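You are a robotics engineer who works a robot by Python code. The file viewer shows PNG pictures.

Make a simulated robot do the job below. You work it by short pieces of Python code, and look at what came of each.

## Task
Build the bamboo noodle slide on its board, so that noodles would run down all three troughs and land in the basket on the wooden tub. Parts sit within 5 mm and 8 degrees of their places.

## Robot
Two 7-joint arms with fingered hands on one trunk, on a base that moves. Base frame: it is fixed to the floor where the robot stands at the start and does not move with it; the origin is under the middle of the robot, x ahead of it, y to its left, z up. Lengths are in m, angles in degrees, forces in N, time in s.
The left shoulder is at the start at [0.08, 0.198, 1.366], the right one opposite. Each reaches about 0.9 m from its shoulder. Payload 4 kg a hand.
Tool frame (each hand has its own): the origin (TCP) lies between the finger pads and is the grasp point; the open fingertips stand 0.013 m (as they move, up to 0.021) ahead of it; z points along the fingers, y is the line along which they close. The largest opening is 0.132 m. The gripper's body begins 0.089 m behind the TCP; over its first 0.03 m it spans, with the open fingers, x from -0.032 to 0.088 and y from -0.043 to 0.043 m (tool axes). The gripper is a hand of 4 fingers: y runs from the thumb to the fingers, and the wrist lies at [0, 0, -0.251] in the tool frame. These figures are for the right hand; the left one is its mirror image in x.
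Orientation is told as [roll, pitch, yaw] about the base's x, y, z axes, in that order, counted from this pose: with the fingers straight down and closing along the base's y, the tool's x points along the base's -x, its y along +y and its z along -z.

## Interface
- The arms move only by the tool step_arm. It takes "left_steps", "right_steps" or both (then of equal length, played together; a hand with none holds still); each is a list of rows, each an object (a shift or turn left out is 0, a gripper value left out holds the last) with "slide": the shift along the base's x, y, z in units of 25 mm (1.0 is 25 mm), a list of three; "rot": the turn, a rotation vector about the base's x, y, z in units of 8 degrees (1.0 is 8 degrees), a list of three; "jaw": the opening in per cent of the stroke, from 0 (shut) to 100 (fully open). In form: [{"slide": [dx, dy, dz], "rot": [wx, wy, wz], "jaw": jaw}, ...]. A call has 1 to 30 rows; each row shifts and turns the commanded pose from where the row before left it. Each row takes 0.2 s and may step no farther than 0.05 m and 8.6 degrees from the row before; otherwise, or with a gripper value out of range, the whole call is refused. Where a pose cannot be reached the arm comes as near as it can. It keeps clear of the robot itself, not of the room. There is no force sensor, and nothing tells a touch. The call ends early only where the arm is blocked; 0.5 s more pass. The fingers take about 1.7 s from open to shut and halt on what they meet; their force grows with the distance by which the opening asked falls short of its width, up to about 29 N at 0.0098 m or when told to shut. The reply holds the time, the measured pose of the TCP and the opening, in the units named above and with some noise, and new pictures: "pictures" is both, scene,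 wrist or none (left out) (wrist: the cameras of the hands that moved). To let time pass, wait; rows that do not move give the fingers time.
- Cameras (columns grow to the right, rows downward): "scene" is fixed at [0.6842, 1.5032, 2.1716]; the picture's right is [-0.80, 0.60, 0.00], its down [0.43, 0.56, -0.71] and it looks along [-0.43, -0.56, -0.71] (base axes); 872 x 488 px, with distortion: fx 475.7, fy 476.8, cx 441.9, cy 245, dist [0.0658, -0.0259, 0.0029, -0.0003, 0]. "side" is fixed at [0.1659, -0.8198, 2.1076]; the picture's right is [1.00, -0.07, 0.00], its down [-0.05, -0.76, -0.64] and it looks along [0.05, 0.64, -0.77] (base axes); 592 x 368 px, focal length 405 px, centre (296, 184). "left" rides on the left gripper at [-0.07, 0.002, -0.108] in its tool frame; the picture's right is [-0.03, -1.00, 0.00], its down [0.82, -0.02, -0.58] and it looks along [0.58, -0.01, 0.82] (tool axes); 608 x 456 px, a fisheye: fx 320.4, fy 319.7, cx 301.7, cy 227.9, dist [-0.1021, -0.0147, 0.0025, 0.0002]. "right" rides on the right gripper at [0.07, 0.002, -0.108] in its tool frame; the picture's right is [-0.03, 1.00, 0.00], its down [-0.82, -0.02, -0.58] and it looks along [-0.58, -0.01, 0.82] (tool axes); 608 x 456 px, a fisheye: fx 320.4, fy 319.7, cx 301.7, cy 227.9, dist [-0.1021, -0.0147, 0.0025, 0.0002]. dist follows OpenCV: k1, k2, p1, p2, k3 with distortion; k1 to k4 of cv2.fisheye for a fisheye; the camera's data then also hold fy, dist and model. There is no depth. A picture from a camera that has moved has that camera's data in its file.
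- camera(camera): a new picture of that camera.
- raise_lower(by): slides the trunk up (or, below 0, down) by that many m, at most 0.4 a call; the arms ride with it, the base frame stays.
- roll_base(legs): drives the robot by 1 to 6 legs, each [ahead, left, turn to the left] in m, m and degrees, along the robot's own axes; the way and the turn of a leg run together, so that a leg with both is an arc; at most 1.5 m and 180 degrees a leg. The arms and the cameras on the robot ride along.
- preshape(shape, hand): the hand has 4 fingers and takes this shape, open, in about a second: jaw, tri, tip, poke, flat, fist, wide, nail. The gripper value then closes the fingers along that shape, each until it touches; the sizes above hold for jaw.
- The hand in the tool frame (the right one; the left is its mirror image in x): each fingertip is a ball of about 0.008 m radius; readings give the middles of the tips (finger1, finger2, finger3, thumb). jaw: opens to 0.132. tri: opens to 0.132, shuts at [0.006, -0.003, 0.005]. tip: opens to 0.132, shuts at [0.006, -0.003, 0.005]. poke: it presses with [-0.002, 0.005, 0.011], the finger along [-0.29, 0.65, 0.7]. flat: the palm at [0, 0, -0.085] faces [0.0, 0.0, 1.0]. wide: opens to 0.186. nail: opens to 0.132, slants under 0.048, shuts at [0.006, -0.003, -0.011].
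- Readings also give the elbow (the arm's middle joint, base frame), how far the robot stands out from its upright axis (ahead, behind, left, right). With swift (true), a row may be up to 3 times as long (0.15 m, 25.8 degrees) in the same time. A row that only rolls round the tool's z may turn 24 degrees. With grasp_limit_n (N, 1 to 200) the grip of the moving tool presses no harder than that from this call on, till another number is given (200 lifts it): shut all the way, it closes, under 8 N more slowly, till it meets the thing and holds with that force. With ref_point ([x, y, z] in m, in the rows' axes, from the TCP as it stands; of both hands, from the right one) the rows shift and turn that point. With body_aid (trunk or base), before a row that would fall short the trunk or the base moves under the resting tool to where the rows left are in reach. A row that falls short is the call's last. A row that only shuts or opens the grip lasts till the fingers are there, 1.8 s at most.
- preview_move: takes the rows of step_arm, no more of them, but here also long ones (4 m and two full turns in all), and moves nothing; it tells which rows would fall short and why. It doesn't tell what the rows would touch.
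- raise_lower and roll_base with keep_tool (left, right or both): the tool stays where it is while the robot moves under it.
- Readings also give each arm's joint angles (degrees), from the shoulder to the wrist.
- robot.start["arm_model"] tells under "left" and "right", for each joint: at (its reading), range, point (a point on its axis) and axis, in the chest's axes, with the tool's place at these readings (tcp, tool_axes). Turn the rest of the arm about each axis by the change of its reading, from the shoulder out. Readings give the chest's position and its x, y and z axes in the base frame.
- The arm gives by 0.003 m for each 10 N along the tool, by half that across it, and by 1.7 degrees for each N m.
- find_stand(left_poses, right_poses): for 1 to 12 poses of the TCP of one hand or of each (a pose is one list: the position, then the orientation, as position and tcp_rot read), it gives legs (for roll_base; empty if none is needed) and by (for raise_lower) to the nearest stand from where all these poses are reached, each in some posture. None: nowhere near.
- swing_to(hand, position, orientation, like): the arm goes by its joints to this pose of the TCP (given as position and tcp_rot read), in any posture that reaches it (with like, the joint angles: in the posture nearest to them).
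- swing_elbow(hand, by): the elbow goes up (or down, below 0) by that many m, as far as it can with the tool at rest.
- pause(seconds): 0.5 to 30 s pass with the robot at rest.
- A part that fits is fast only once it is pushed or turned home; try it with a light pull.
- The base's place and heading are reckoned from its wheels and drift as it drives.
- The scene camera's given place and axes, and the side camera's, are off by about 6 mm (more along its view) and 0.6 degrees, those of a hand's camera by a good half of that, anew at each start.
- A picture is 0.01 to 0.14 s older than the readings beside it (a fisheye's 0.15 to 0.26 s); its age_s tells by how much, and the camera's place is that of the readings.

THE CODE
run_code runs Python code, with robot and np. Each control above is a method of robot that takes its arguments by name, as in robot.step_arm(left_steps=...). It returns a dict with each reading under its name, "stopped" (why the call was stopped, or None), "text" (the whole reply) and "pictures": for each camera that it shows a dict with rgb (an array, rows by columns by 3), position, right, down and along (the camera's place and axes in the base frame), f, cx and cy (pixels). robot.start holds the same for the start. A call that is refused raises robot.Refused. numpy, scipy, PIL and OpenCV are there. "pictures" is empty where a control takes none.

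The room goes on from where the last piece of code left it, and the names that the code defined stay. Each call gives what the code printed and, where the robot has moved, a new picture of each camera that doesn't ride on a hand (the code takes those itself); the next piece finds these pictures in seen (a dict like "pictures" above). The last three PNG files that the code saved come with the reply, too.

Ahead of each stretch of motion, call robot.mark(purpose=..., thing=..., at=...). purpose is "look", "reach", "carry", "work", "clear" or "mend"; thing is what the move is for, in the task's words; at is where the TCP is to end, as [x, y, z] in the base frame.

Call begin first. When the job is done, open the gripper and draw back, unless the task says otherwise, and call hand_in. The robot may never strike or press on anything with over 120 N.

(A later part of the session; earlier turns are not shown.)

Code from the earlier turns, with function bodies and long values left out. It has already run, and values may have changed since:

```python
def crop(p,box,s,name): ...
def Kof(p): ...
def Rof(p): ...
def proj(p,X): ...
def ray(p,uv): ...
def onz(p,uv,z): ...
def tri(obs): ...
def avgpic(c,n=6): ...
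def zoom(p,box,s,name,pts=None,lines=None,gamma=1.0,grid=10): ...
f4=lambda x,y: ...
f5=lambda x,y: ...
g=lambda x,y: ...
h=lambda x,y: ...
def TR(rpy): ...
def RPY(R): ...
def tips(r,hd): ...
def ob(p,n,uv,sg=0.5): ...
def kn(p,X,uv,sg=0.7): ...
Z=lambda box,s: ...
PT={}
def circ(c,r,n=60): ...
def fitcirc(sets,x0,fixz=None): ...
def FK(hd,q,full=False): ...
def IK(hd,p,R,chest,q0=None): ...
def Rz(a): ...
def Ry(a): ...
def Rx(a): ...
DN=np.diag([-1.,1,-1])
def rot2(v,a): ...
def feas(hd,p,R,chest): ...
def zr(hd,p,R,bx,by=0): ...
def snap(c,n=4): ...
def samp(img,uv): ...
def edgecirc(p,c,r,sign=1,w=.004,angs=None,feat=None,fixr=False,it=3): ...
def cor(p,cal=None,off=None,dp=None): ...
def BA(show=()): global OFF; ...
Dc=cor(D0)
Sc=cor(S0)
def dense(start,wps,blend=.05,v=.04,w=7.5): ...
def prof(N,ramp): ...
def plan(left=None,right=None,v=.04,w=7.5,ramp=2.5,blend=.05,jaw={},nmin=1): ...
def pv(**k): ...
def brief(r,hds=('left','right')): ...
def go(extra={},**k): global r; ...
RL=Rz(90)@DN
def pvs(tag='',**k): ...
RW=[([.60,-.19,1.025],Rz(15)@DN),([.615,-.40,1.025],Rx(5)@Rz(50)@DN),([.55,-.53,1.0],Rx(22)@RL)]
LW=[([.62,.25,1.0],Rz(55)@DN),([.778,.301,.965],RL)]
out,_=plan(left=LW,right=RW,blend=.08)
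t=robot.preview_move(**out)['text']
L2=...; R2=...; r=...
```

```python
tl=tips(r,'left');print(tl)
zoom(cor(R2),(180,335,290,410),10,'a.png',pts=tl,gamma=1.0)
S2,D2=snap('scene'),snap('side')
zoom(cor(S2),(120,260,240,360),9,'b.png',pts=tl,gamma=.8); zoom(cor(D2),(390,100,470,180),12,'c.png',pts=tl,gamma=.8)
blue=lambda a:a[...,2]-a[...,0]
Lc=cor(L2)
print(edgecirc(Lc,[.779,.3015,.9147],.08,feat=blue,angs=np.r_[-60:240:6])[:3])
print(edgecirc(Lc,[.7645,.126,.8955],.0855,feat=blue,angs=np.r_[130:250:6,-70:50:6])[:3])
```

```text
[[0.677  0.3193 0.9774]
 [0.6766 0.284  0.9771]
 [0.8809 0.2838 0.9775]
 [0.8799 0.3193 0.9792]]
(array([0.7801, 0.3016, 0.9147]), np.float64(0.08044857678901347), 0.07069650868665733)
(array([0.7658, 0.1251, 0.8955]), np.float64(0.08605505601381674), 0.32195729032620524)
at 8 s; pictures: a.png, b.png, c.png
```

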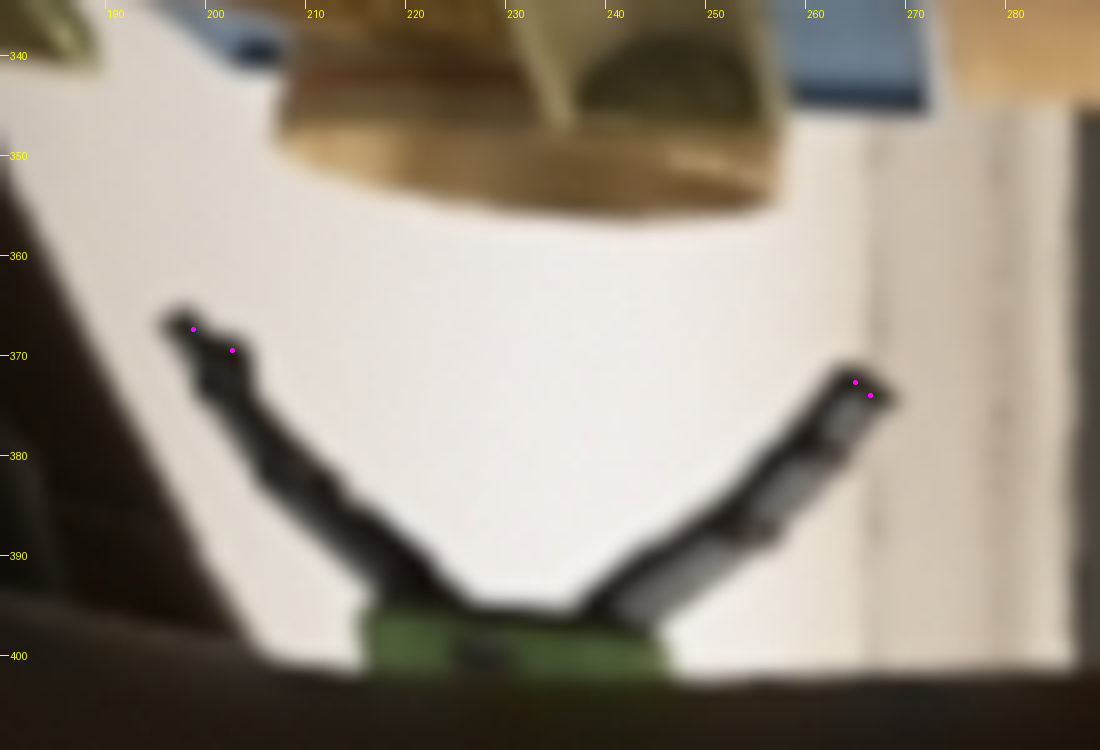

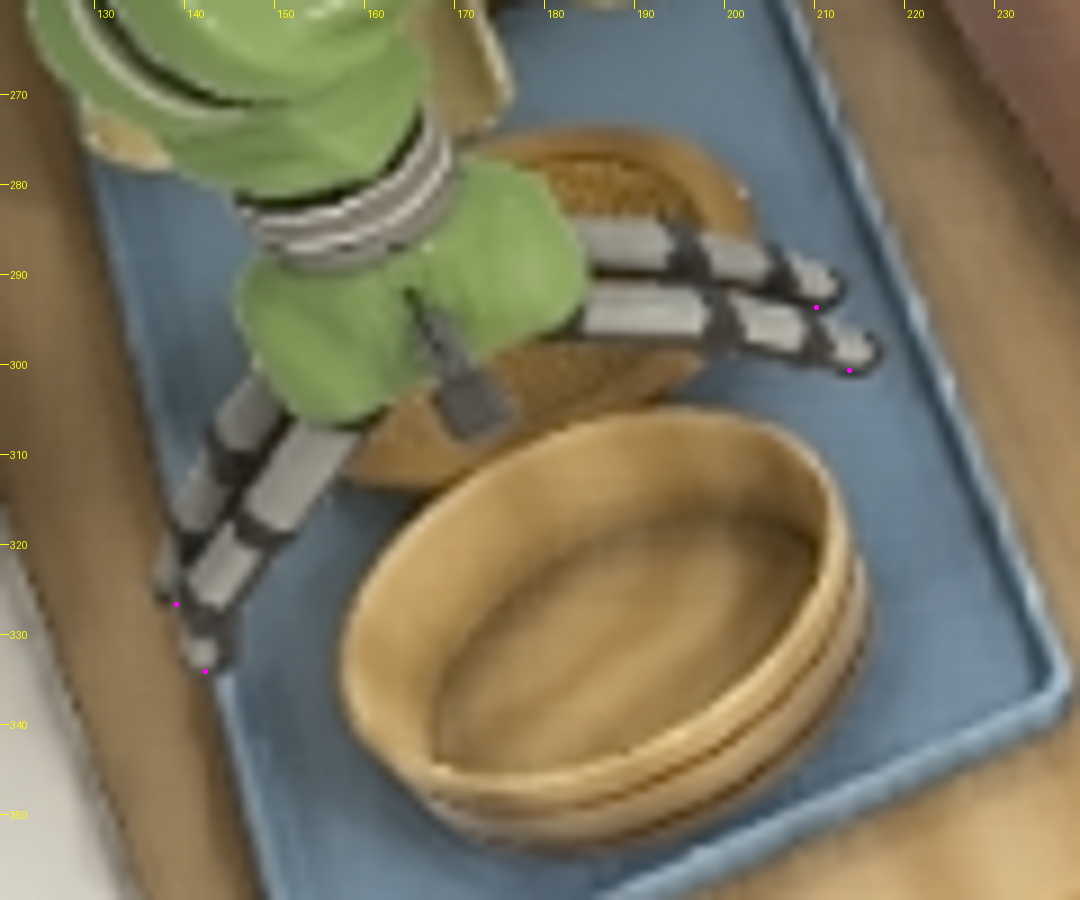

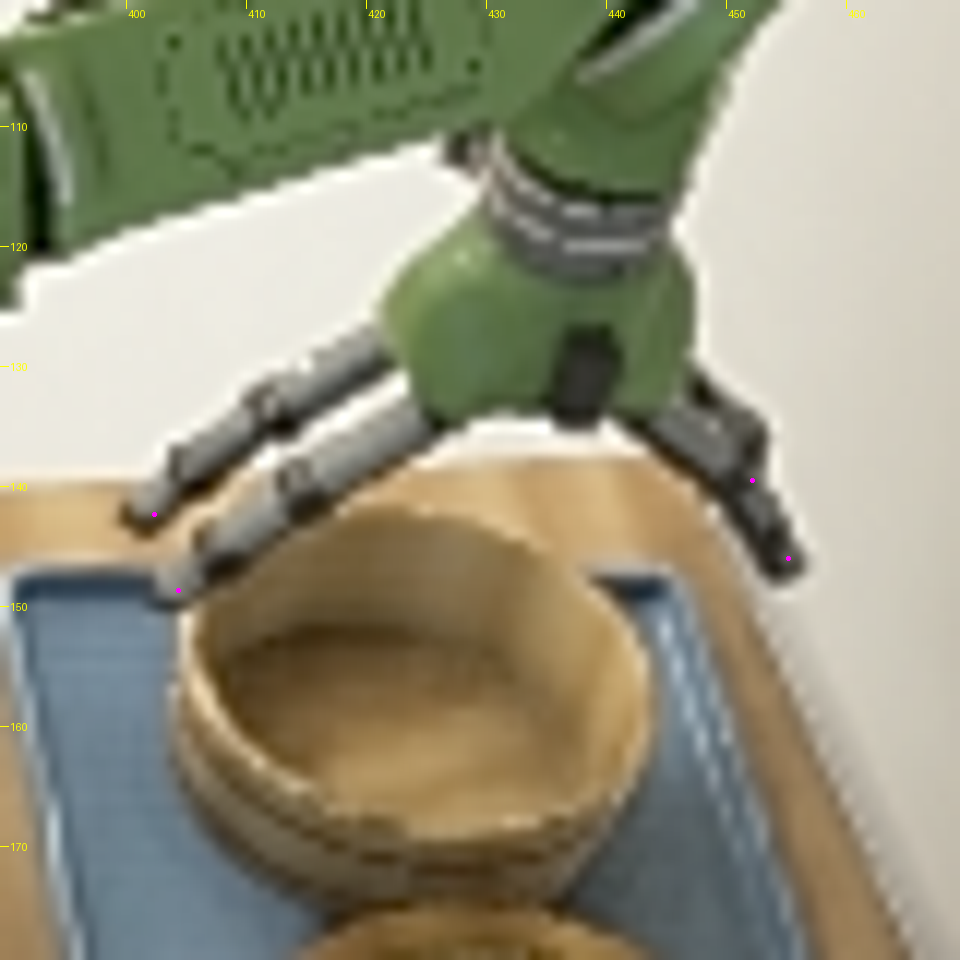

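```python
zoom(cor(S2),(130,105,200,175),14,'a.png',pts=tips(r,'right'),gamma=.7)
zoom(cor(R2),(400,130,560,410),4,'b.png',gamma=.55,grid=20)
zoom(cor(L2),(400,160,570,400),4,'c.png',gamma=.55,grid=20)
def tool(r,hd,X): return (np.atleast_2d(X)-np.array(r[hd+'_position']))@TR(r[hd+'_tcp_rot'])
def toolplane(p,r,hd,uv,x):
    o=tool(r,hd,p['position'])[0]; d=ray(p,uv)@TR(r[hd+'_tcp_rot']); return o+d*((x-o[0])/d[:,0])[:,None]
print('jaw open joints',toolplane(cor(R2),r,'right',[(486,177),(507,223)],.027))
print('wide joints',toolplane(cor(L2),r,'left',[(65,195),(61,238)],-.027))
```

```text
jaw open joints [[ 0.027   0.0663 -0.022 ]
 [ 0.027   0.0578 -0.0512]]
wide joints [[-0.027   0.0823 -0.0401]
 [-0.027   0.0642 -0.064 ]]
at 8 s; pictures: a.png, b.png, c.png
```

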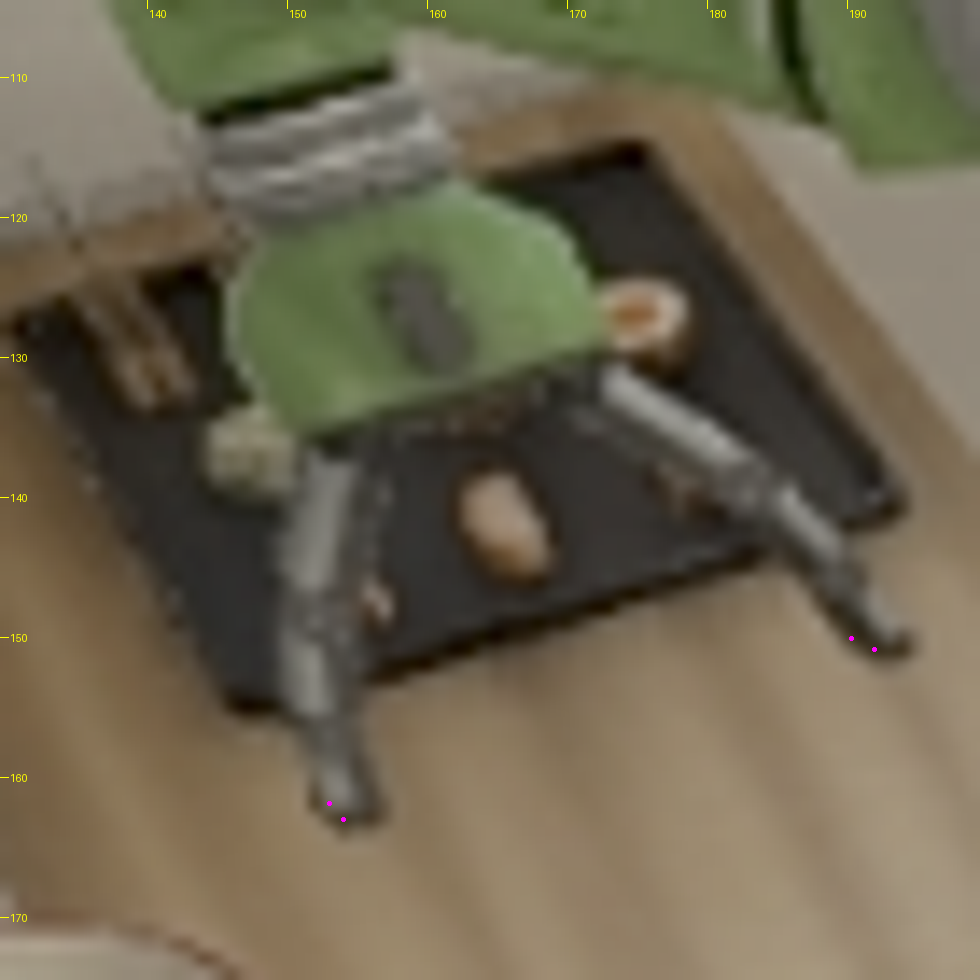

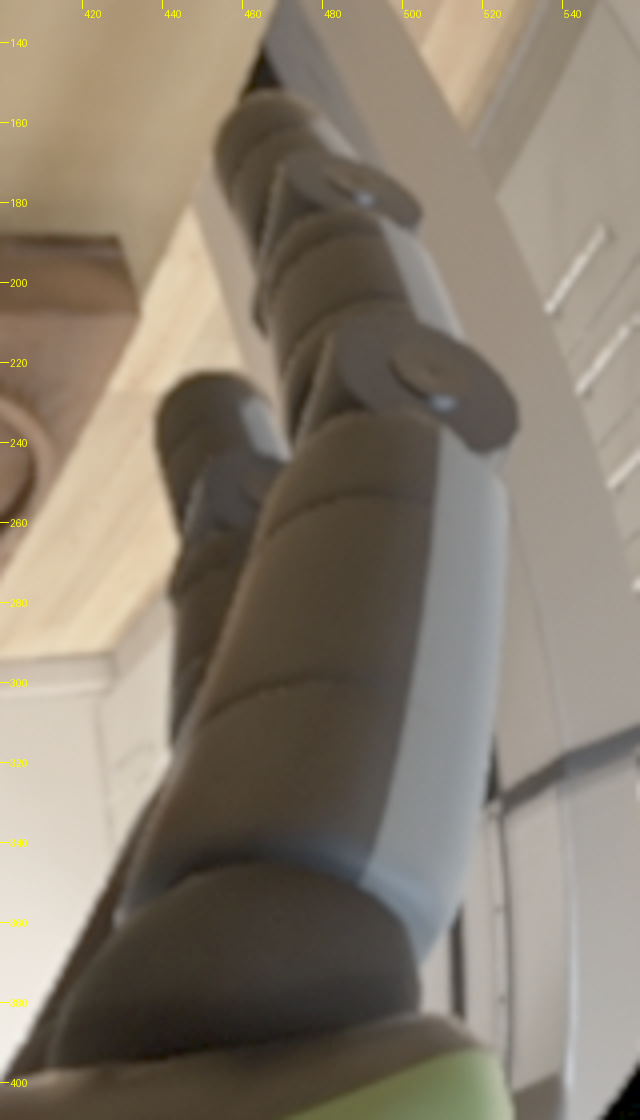

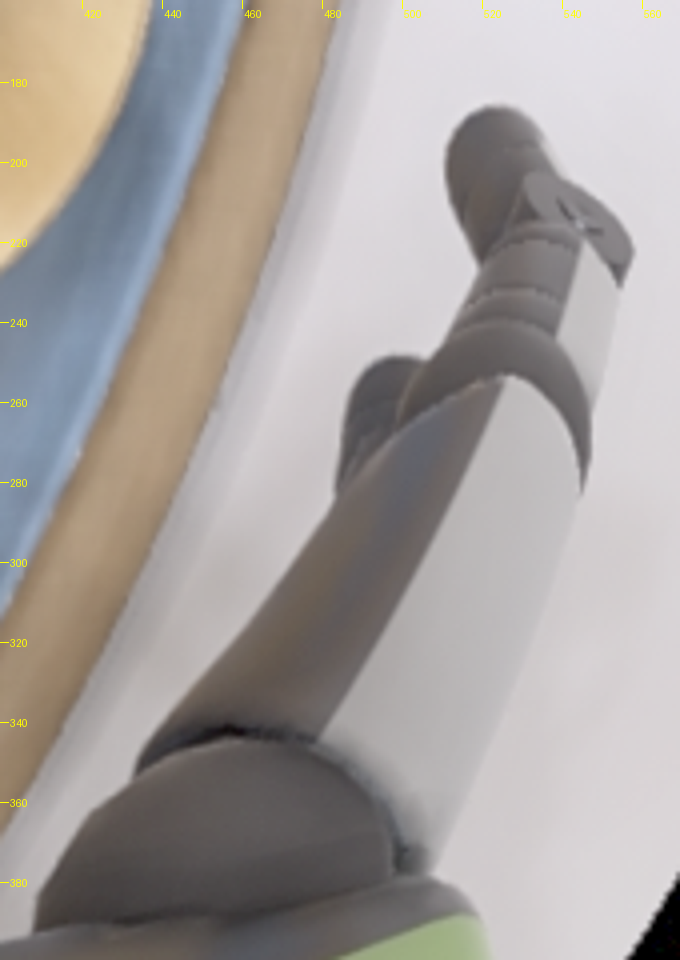

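```python
robot.mark(purpose='reach',thing='wooden tub',at=[.7795,.301,.902])
go(left=[([.7795,.301,.902],RL)],v=.025)
def grip(hd,j,n=1,**k):
    global r
    r=robot.step_arm(**{hd+'_steps':[{'jaw':j}]*n},**k); brief(r,[hd]); print(np.array(r[hd+'_fingertips'])); return r
grip('left',0)
L3=snap('left');D3=snap('side');R3=snap('right')
zoom(cor(L3),(0,0,608,456),2,'a.png',lines=[circ([.780,.3015,.9147],.0804)],grid=50,gamma=.8)
zoom(cor(D3),(390,110,470,190),12,'b.png',gamma=.8); zoom(cor(R3),(180,320,290,400),10,'c.png')
```

```text
t 9.5 stopped None chest [0.1216, -0.0005, 1.3525]
left [0.7811, 0.2999, 0.9054] [-0.7, 0.0, 89.9] err mm [ 1.6 -1.1  3.4] gap 0.1852 q [10.3, 42.8, 21.3, 26.8, 144.9, 109.6, -45.7] elbow [0.4717, 0.2482, 1.1873]
t 10.3 stopped None chest [0.1215, -0.0009, 1.3525]
left [0.7824, 0.3012, 0.9061] [-1.4, 0.0, 89.8] err mm [2.9 0.2 4.1] gap 0.1732 q [10.3, 42.3, 21.8, 27.3, 145.1, 109.4, -45.7] elbow [0.4723, 0.2471, 1.1871]
[[-0.0179  0.094  -0.0074]
 [ 0.018   0.0934 -0.0071]
 [ 0.0185 -0.099  -0.0103]
 [-0.019  -0.0961 -0.0092]]
at 10 s; pictures: scene, side, a.png, b.png, c.png
```

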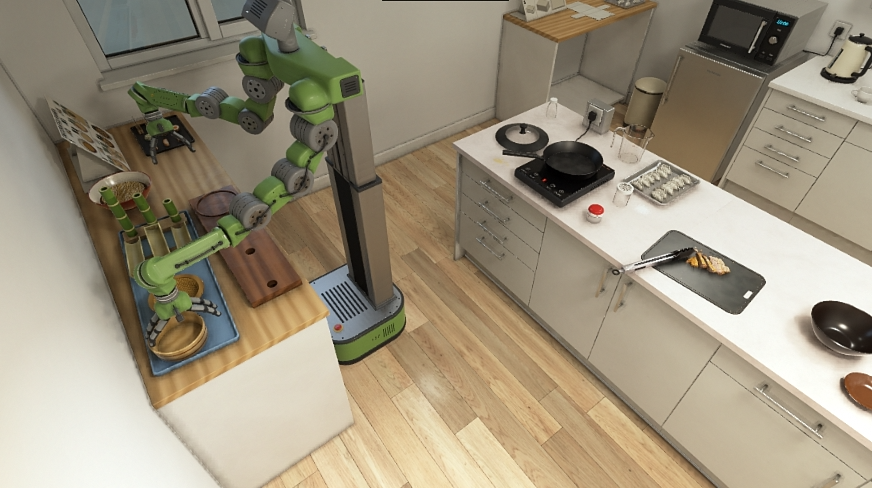

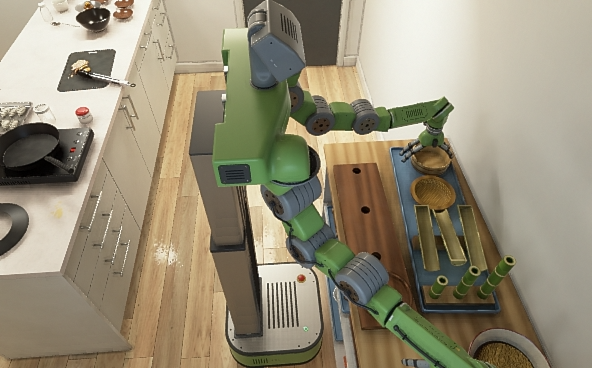

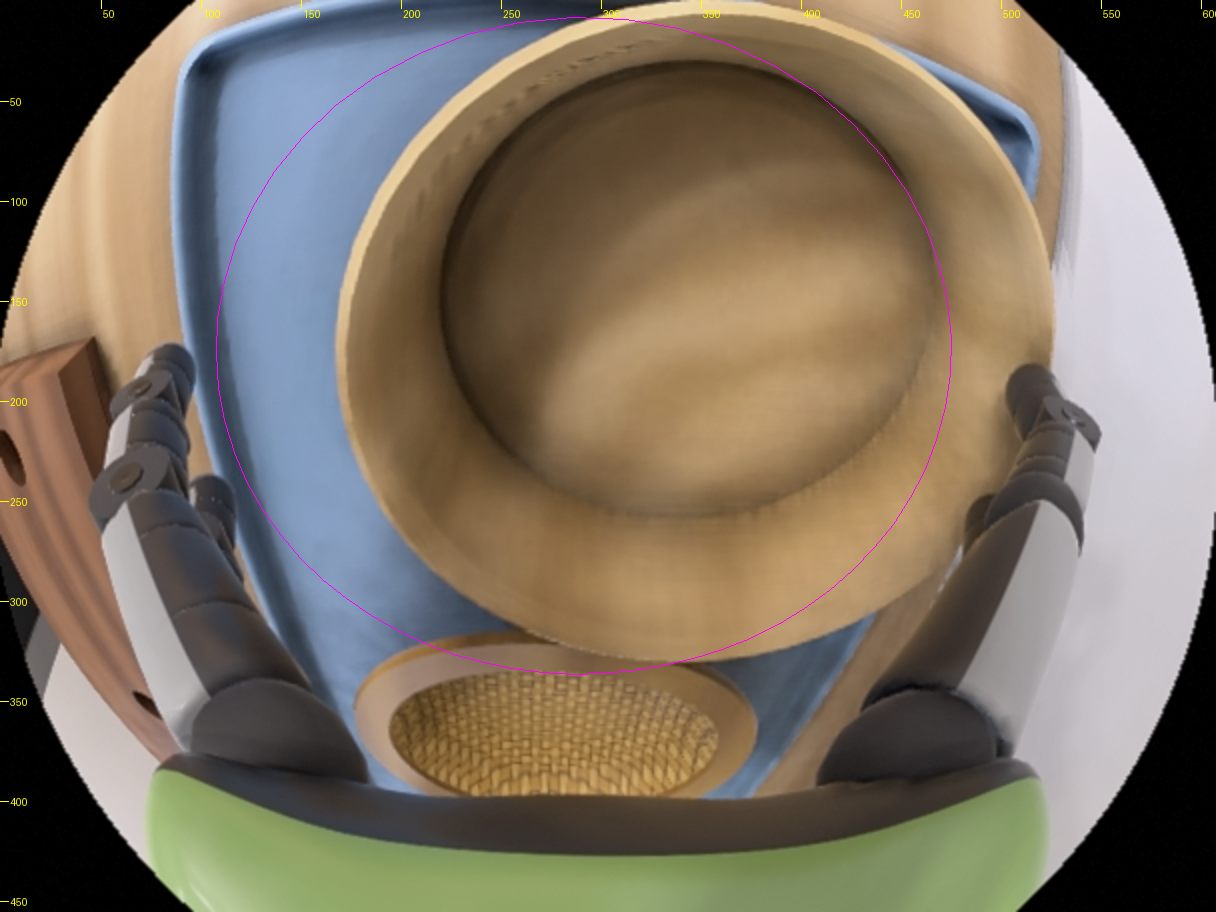

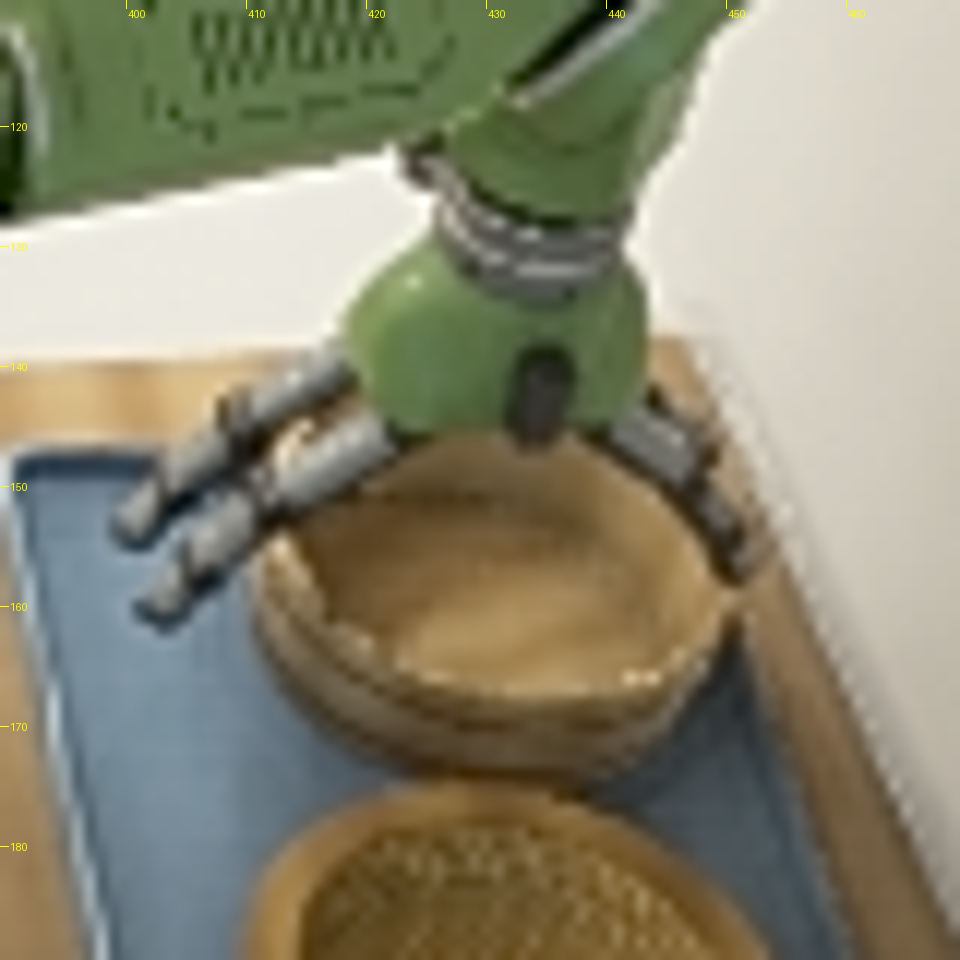

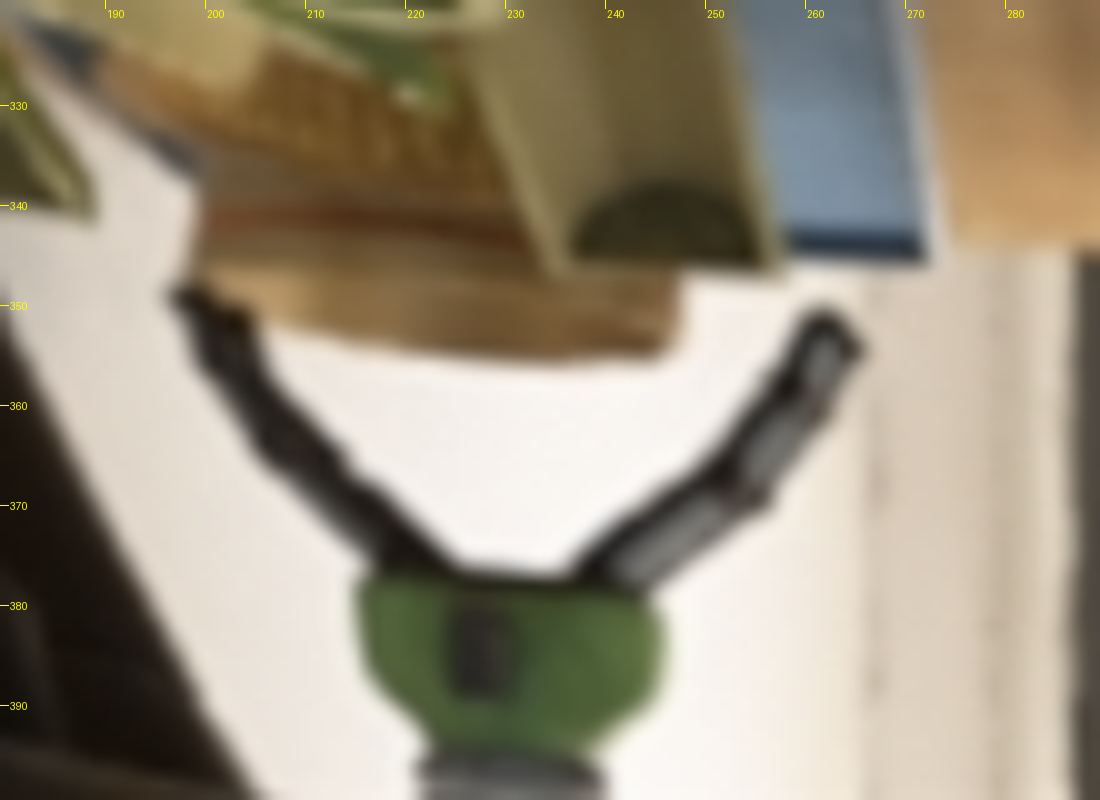

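```python
robot.mark(purpose='mend',thing='wooden tub',at=[.735,.306,.955])
RP=Ry(-6)@RL
go(left=[([.7795,.301,.94],RL),([.735,.306,.955],RP)],v=.025,jaw={'left':100},blend=.02)
r=robot.preshape(shape='jaw',hand='left'); brief(r,['left'])
L4=snap('left');Lc=cor(L4)
c,rr,e,E=edgecirc(Lc,[.807,.306,.9147],.0804,feat=blue,angs=np.r_[60:250:5],w=.008); print(c,rr,e)
zoom(Lc,(0,0,608,456),2,'a.png',lines=[circ(c,rr),circ([.7658,.1251,.8955],.086)],grid=50,gamma=.8)
```

```text
t 12.0 stopped None chest [0.1213, -0.0004, 1.3586]
left [0.7357, 0.306, 0.9559] [-6.0, -0.2, 90.0] err mm [0.7 0.  0.9] gap 0.1848 q [12.0, 16.4, 48.7, 40.8, 137.9, 124.1, -55.1] elbow [0.4081, 0.2425, 1.1617]
t 12.9 stopped None chest [0.121, -0.0003, 1.3586]
left [0.7354, 0.3064, 0.9555] [-5.9, -0.2, 90.0] err mm [0.4 0.4 0.5] gap 0.1323 q [12.1, 16.6, 48.6, 40.6, 137.8, 124.1, -55.2] elbow [0.4065, 0.2441, 1.1614]
[0.8102 0.3088 0.9147] 0.07994211307749197 0.1380840145535911
at 13 s; pictures: scene, side, a.png
```

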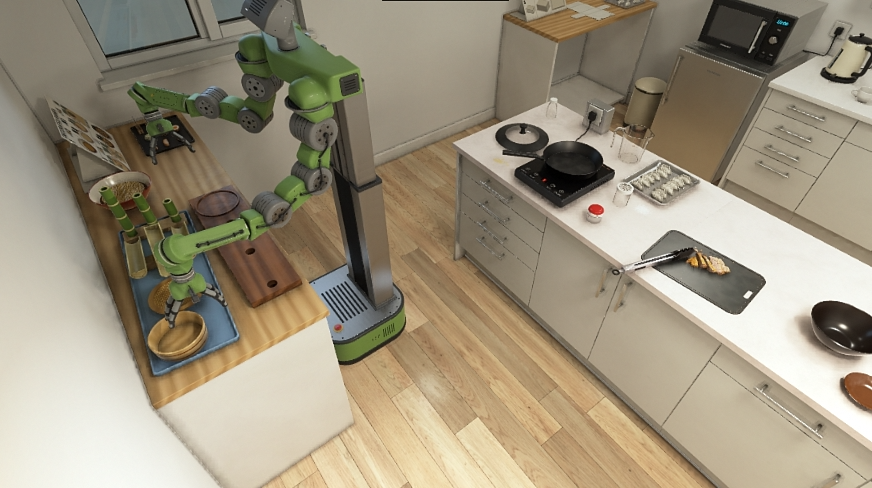

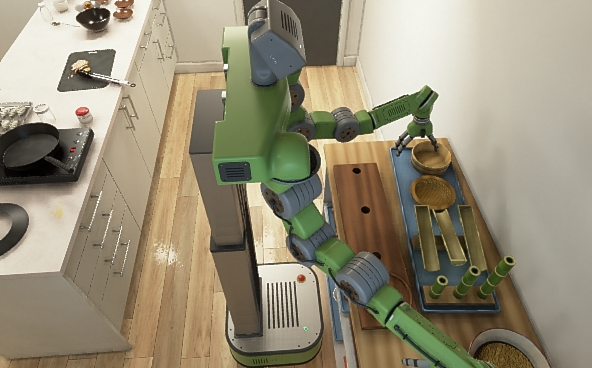

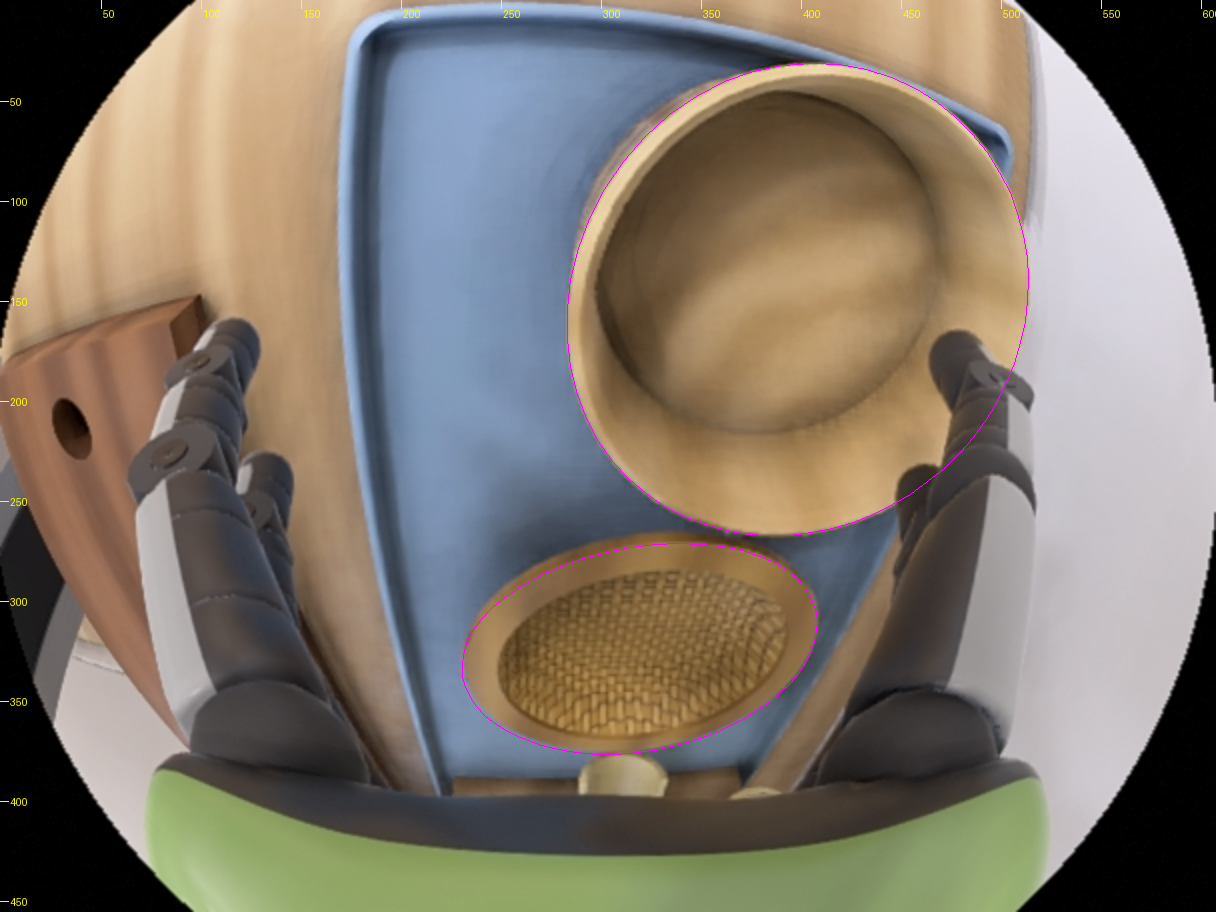

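```python
print(edgecirc(Lc,[.8102,.3088,.9147],.0745,angs=np.r_[60:200:5],w=.002)[:3], edgecirc(Lc,[.8102,.3088,.868],.068,angs=np.r_[30:200:5],w=.003)[:3])
robot.mark(purpose='mend',thing='wooden tub',at=[.7372,.3088,.893])
go(left=[([.7335,.3088,.93],RP),([.7372,.3088,.893],RP)],v=.015,jaw={'left':22},blend=.015)
print(np.array(r['left_fingertips']))
L5=snap('left');Lc=cor(L5);D5=snap('side');R5=snap('right')
c,rr,e,E=edgecirc(Lc,[.8102,.3088,.9147],.080,feat=blue,angs=np.r_[100:150:3,210:270:3],w=.004,fixr=True); print(c,rr,e)
zoom(Lc,(0,0,608,456),2,'a.png',lines=[circ([.8102,.3088,.9147],.08)],grid=50,gamma=.8)
zoom(cor(D5),(380,110,460,190),12,'b.png',gamma=.8); zoom(cor(R5),(180,320,290,400),10,'c.png')
```

```text
(array([0.812 , 0.3074, 0.9147]), np.float64(0.07816809877070048), 0.05202751430258279) (array([0.8106, 0.3085, 0.868 ]), np.float64(0.0690282204176249), 0.12495438181295976)
t 14.8 stopped None chest [0.121, -0.0003, 1.3586]
left [0.7368, 0.3078, 0.8941] [-5.8, -0.2, 89.8] err mm [-0.4 -1.   1.1] gap 0.0345 q [12.2, 18.9, 38.4, 40.3, 144.6, 112.0, -48.8] elbow [0.4108, 0.2428, 1.1391]
[[-0.0184  0.023   0.006 ]
 [ 0.018   0.025   0.0058]
 [ 0.0181 -0.023   0.0048]
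 [-0.0183 -0.0291  0.0062]]
[0.8086 0.3102 0.9147] 0.07999993824297742 0.2720097701685992
at 15 s; pictures: scene, side, a.png, b.png, c.png
```

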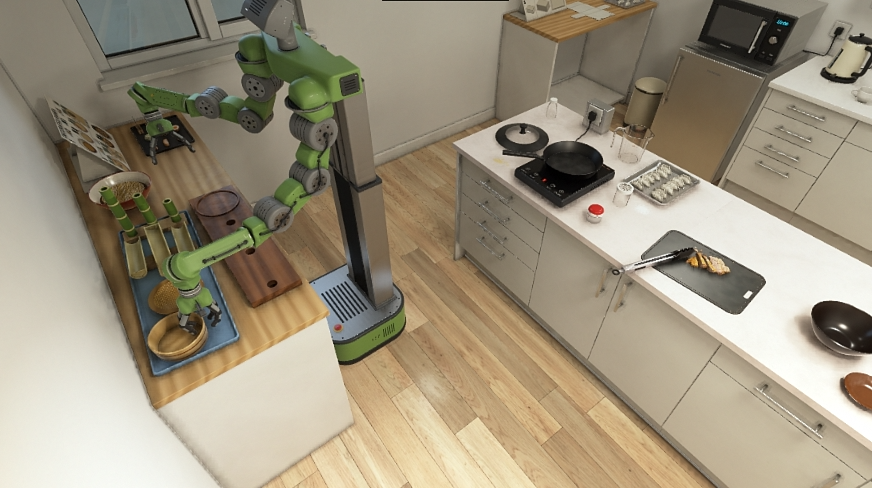

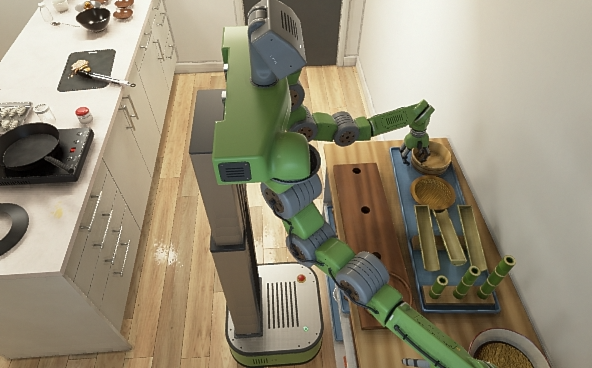

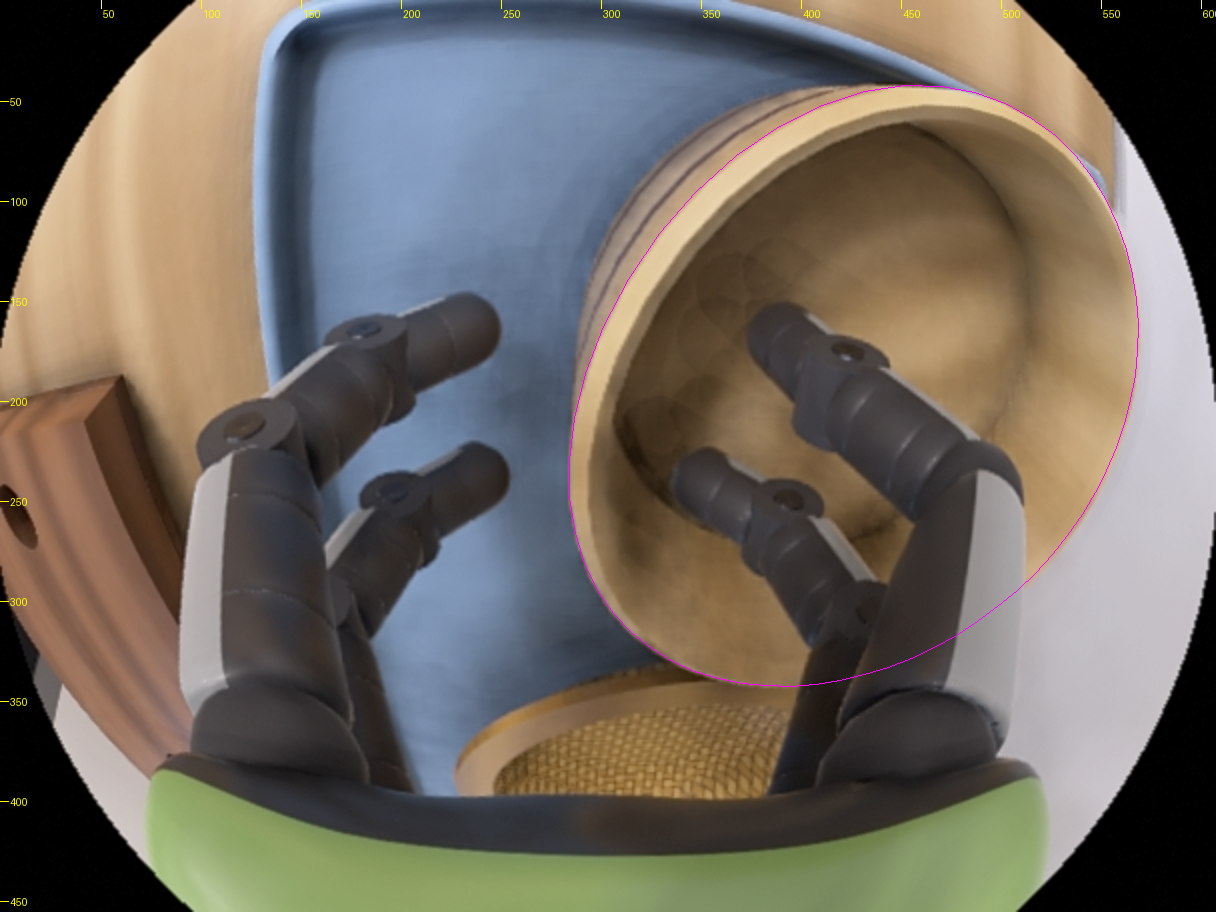

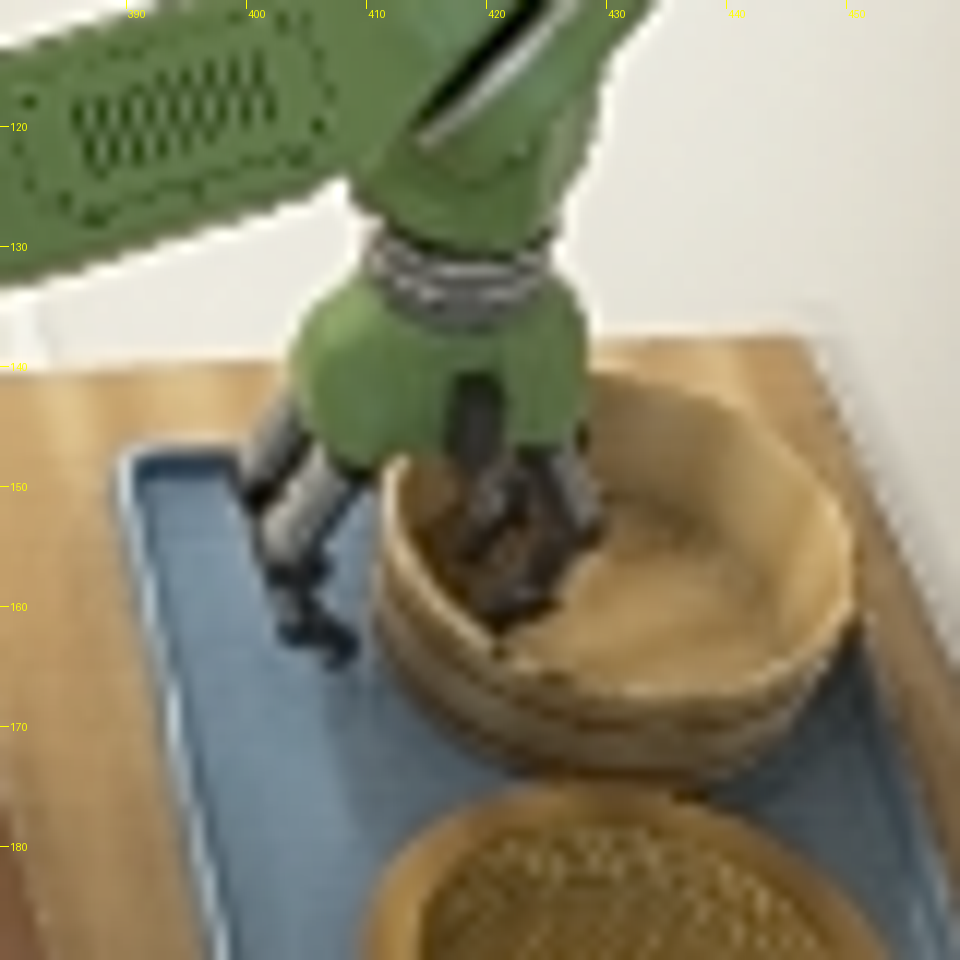

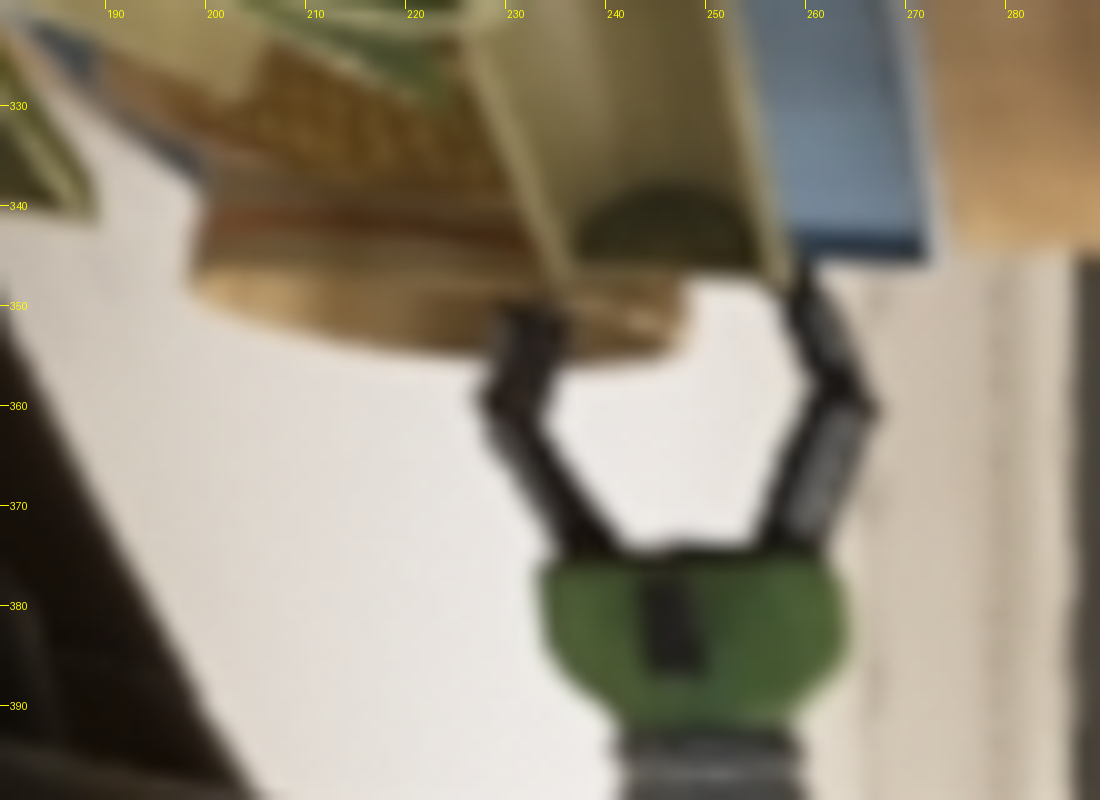

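```python
grip('left',0)
L6=snap('left');Lc=cor(L6)
c,rr,e,E=edgecirc(Lc,[.8102,.3088,.9147],.080,feat=blue,angs=np.r_[100:150:3,210:270:3],w=.004,fixr=True); print(c,rr,e)
zoom(Lc,(0,0,608,456),2,'a.png',lines=[circ([.8102,.3088,.9147],.08)],grid=50,gamma=.8)
RPl=Rz(-90)@RP
pvs(left=[([.7372,.3088,.96],RP),([.52,.27,.975],Rz(-40)@RP),([.4935,0,.975],Rz(-80)@RP),([.4935,-.2015,.95],RPl),([.4935,-.2015,.915],RPl)])
```

```text
t 16.7 stopped None chest [0.1211, -0.0002, 1.3586]
left [0.7367, 0.3079, 0.8938] [-5.8, -0.1, 89.9] err mm [-0.5 -0.9  0.8] gap 0.003 q [12.2, 19.0, 38.4, 40.3, 144.6, 112.1, -48.8] elbow [0.4108, 0.2428, 1.1391]
[[-0.0176  0.0058  0.0048]
 [ 0.0178  0.0072  0.0047]
 [ 0.0179 -0.0091  0.0048]
 [-0.0184 -0.009   0.0041]]
[0.8084 0.3088 0.9147] 0.07999991042994224 0.23497414717346676
 rows 22 ['every row is in reach']
at 17 s; pictures: scene, side, a.png
```

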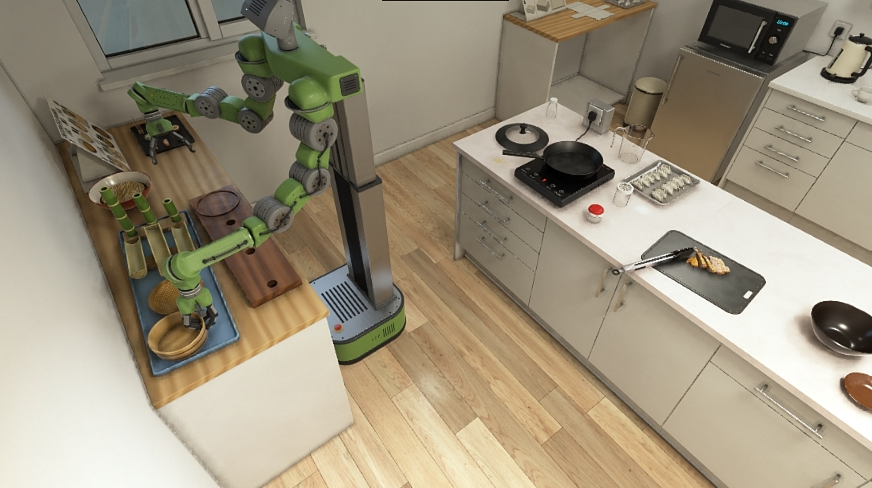

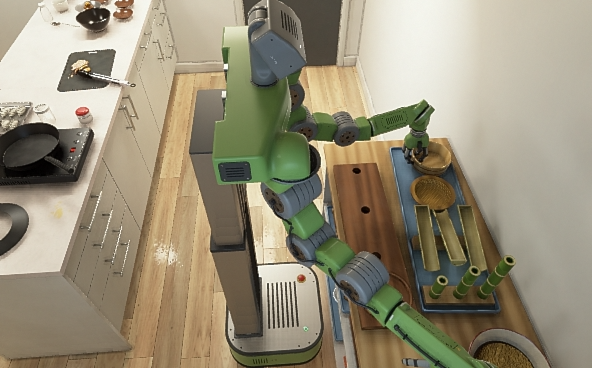

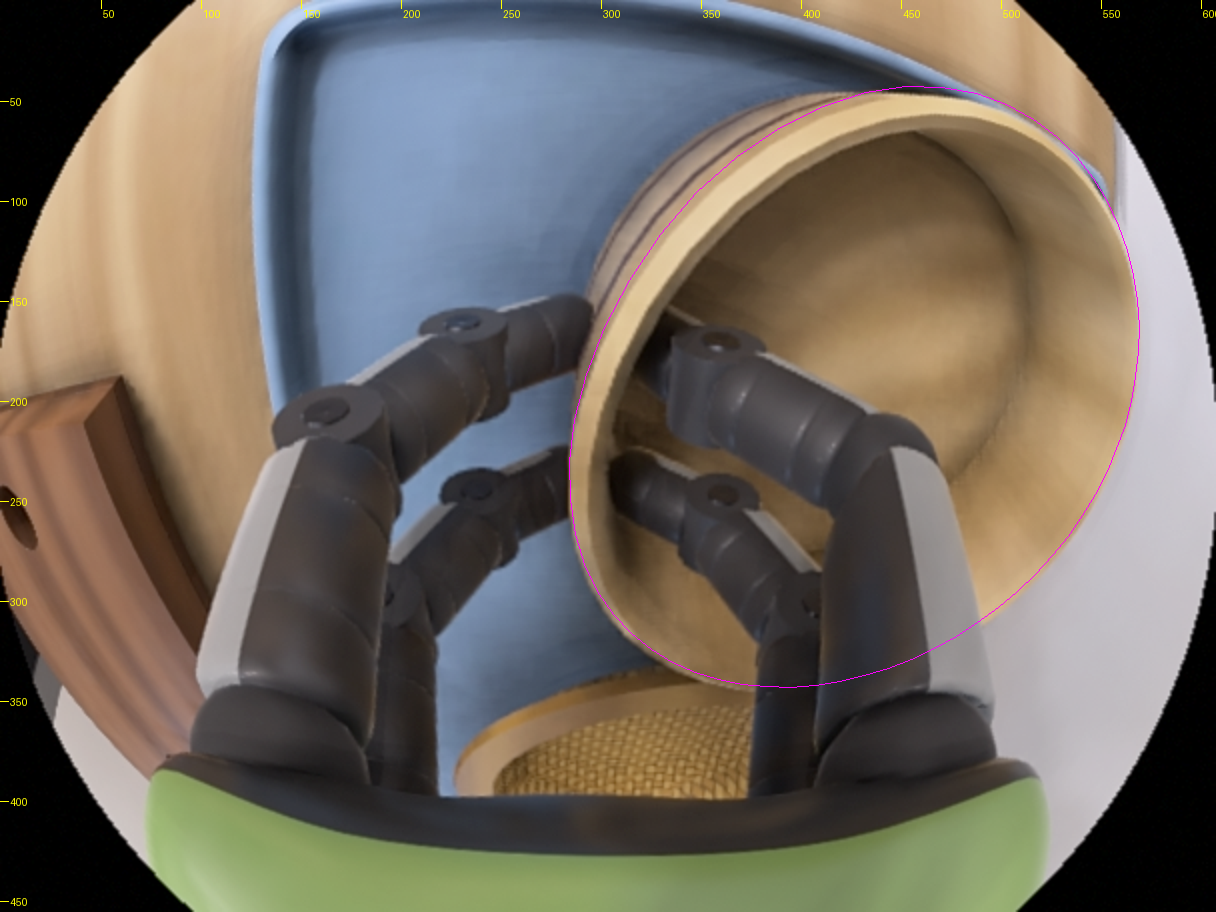

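```python
robot.mark(purpose='carry',thing='wooden tub',at=[.4935,-.2015,.915])
go(left=[([.7372,.3088,.94],RP),([.70,.305,.965],RP)],v=.02,blend=.025)
L7=snap('left');Lc=cor(L7);D7=snap('side');S7=snap('scene')
dl=np.array(r['left_position'])-[.7367,.3079,.8938]
zoom(Lc,(0,0,608,456),2,'a.png',lines=[circ(np.array([.8095,.308,.9147])+dl,.08)],grid=50,gamma=.8)
zoom(cor(D7),(380,100,460,180),12,'b.png',gamma=.8,lines=[circ(np.array([.8095,.308,.9147])+dl,.08)])
```

```text
t 18.4 stopped None chest [0.1224, -0.0016, 1.3652]
left [0.7013, 0.3053, 0.9649] [-5.8, -0.2, 89.9] err mm [ 1.3  0.3 -0.1] gap 0.0029 q [12.7, 6.5, 56.6, 45.4, 134.9, 128.9, -58.7] elbow [0.3784, 0.2375, 1.1556]
at 18 s; pictures: scene, side, a.png, b.png
```

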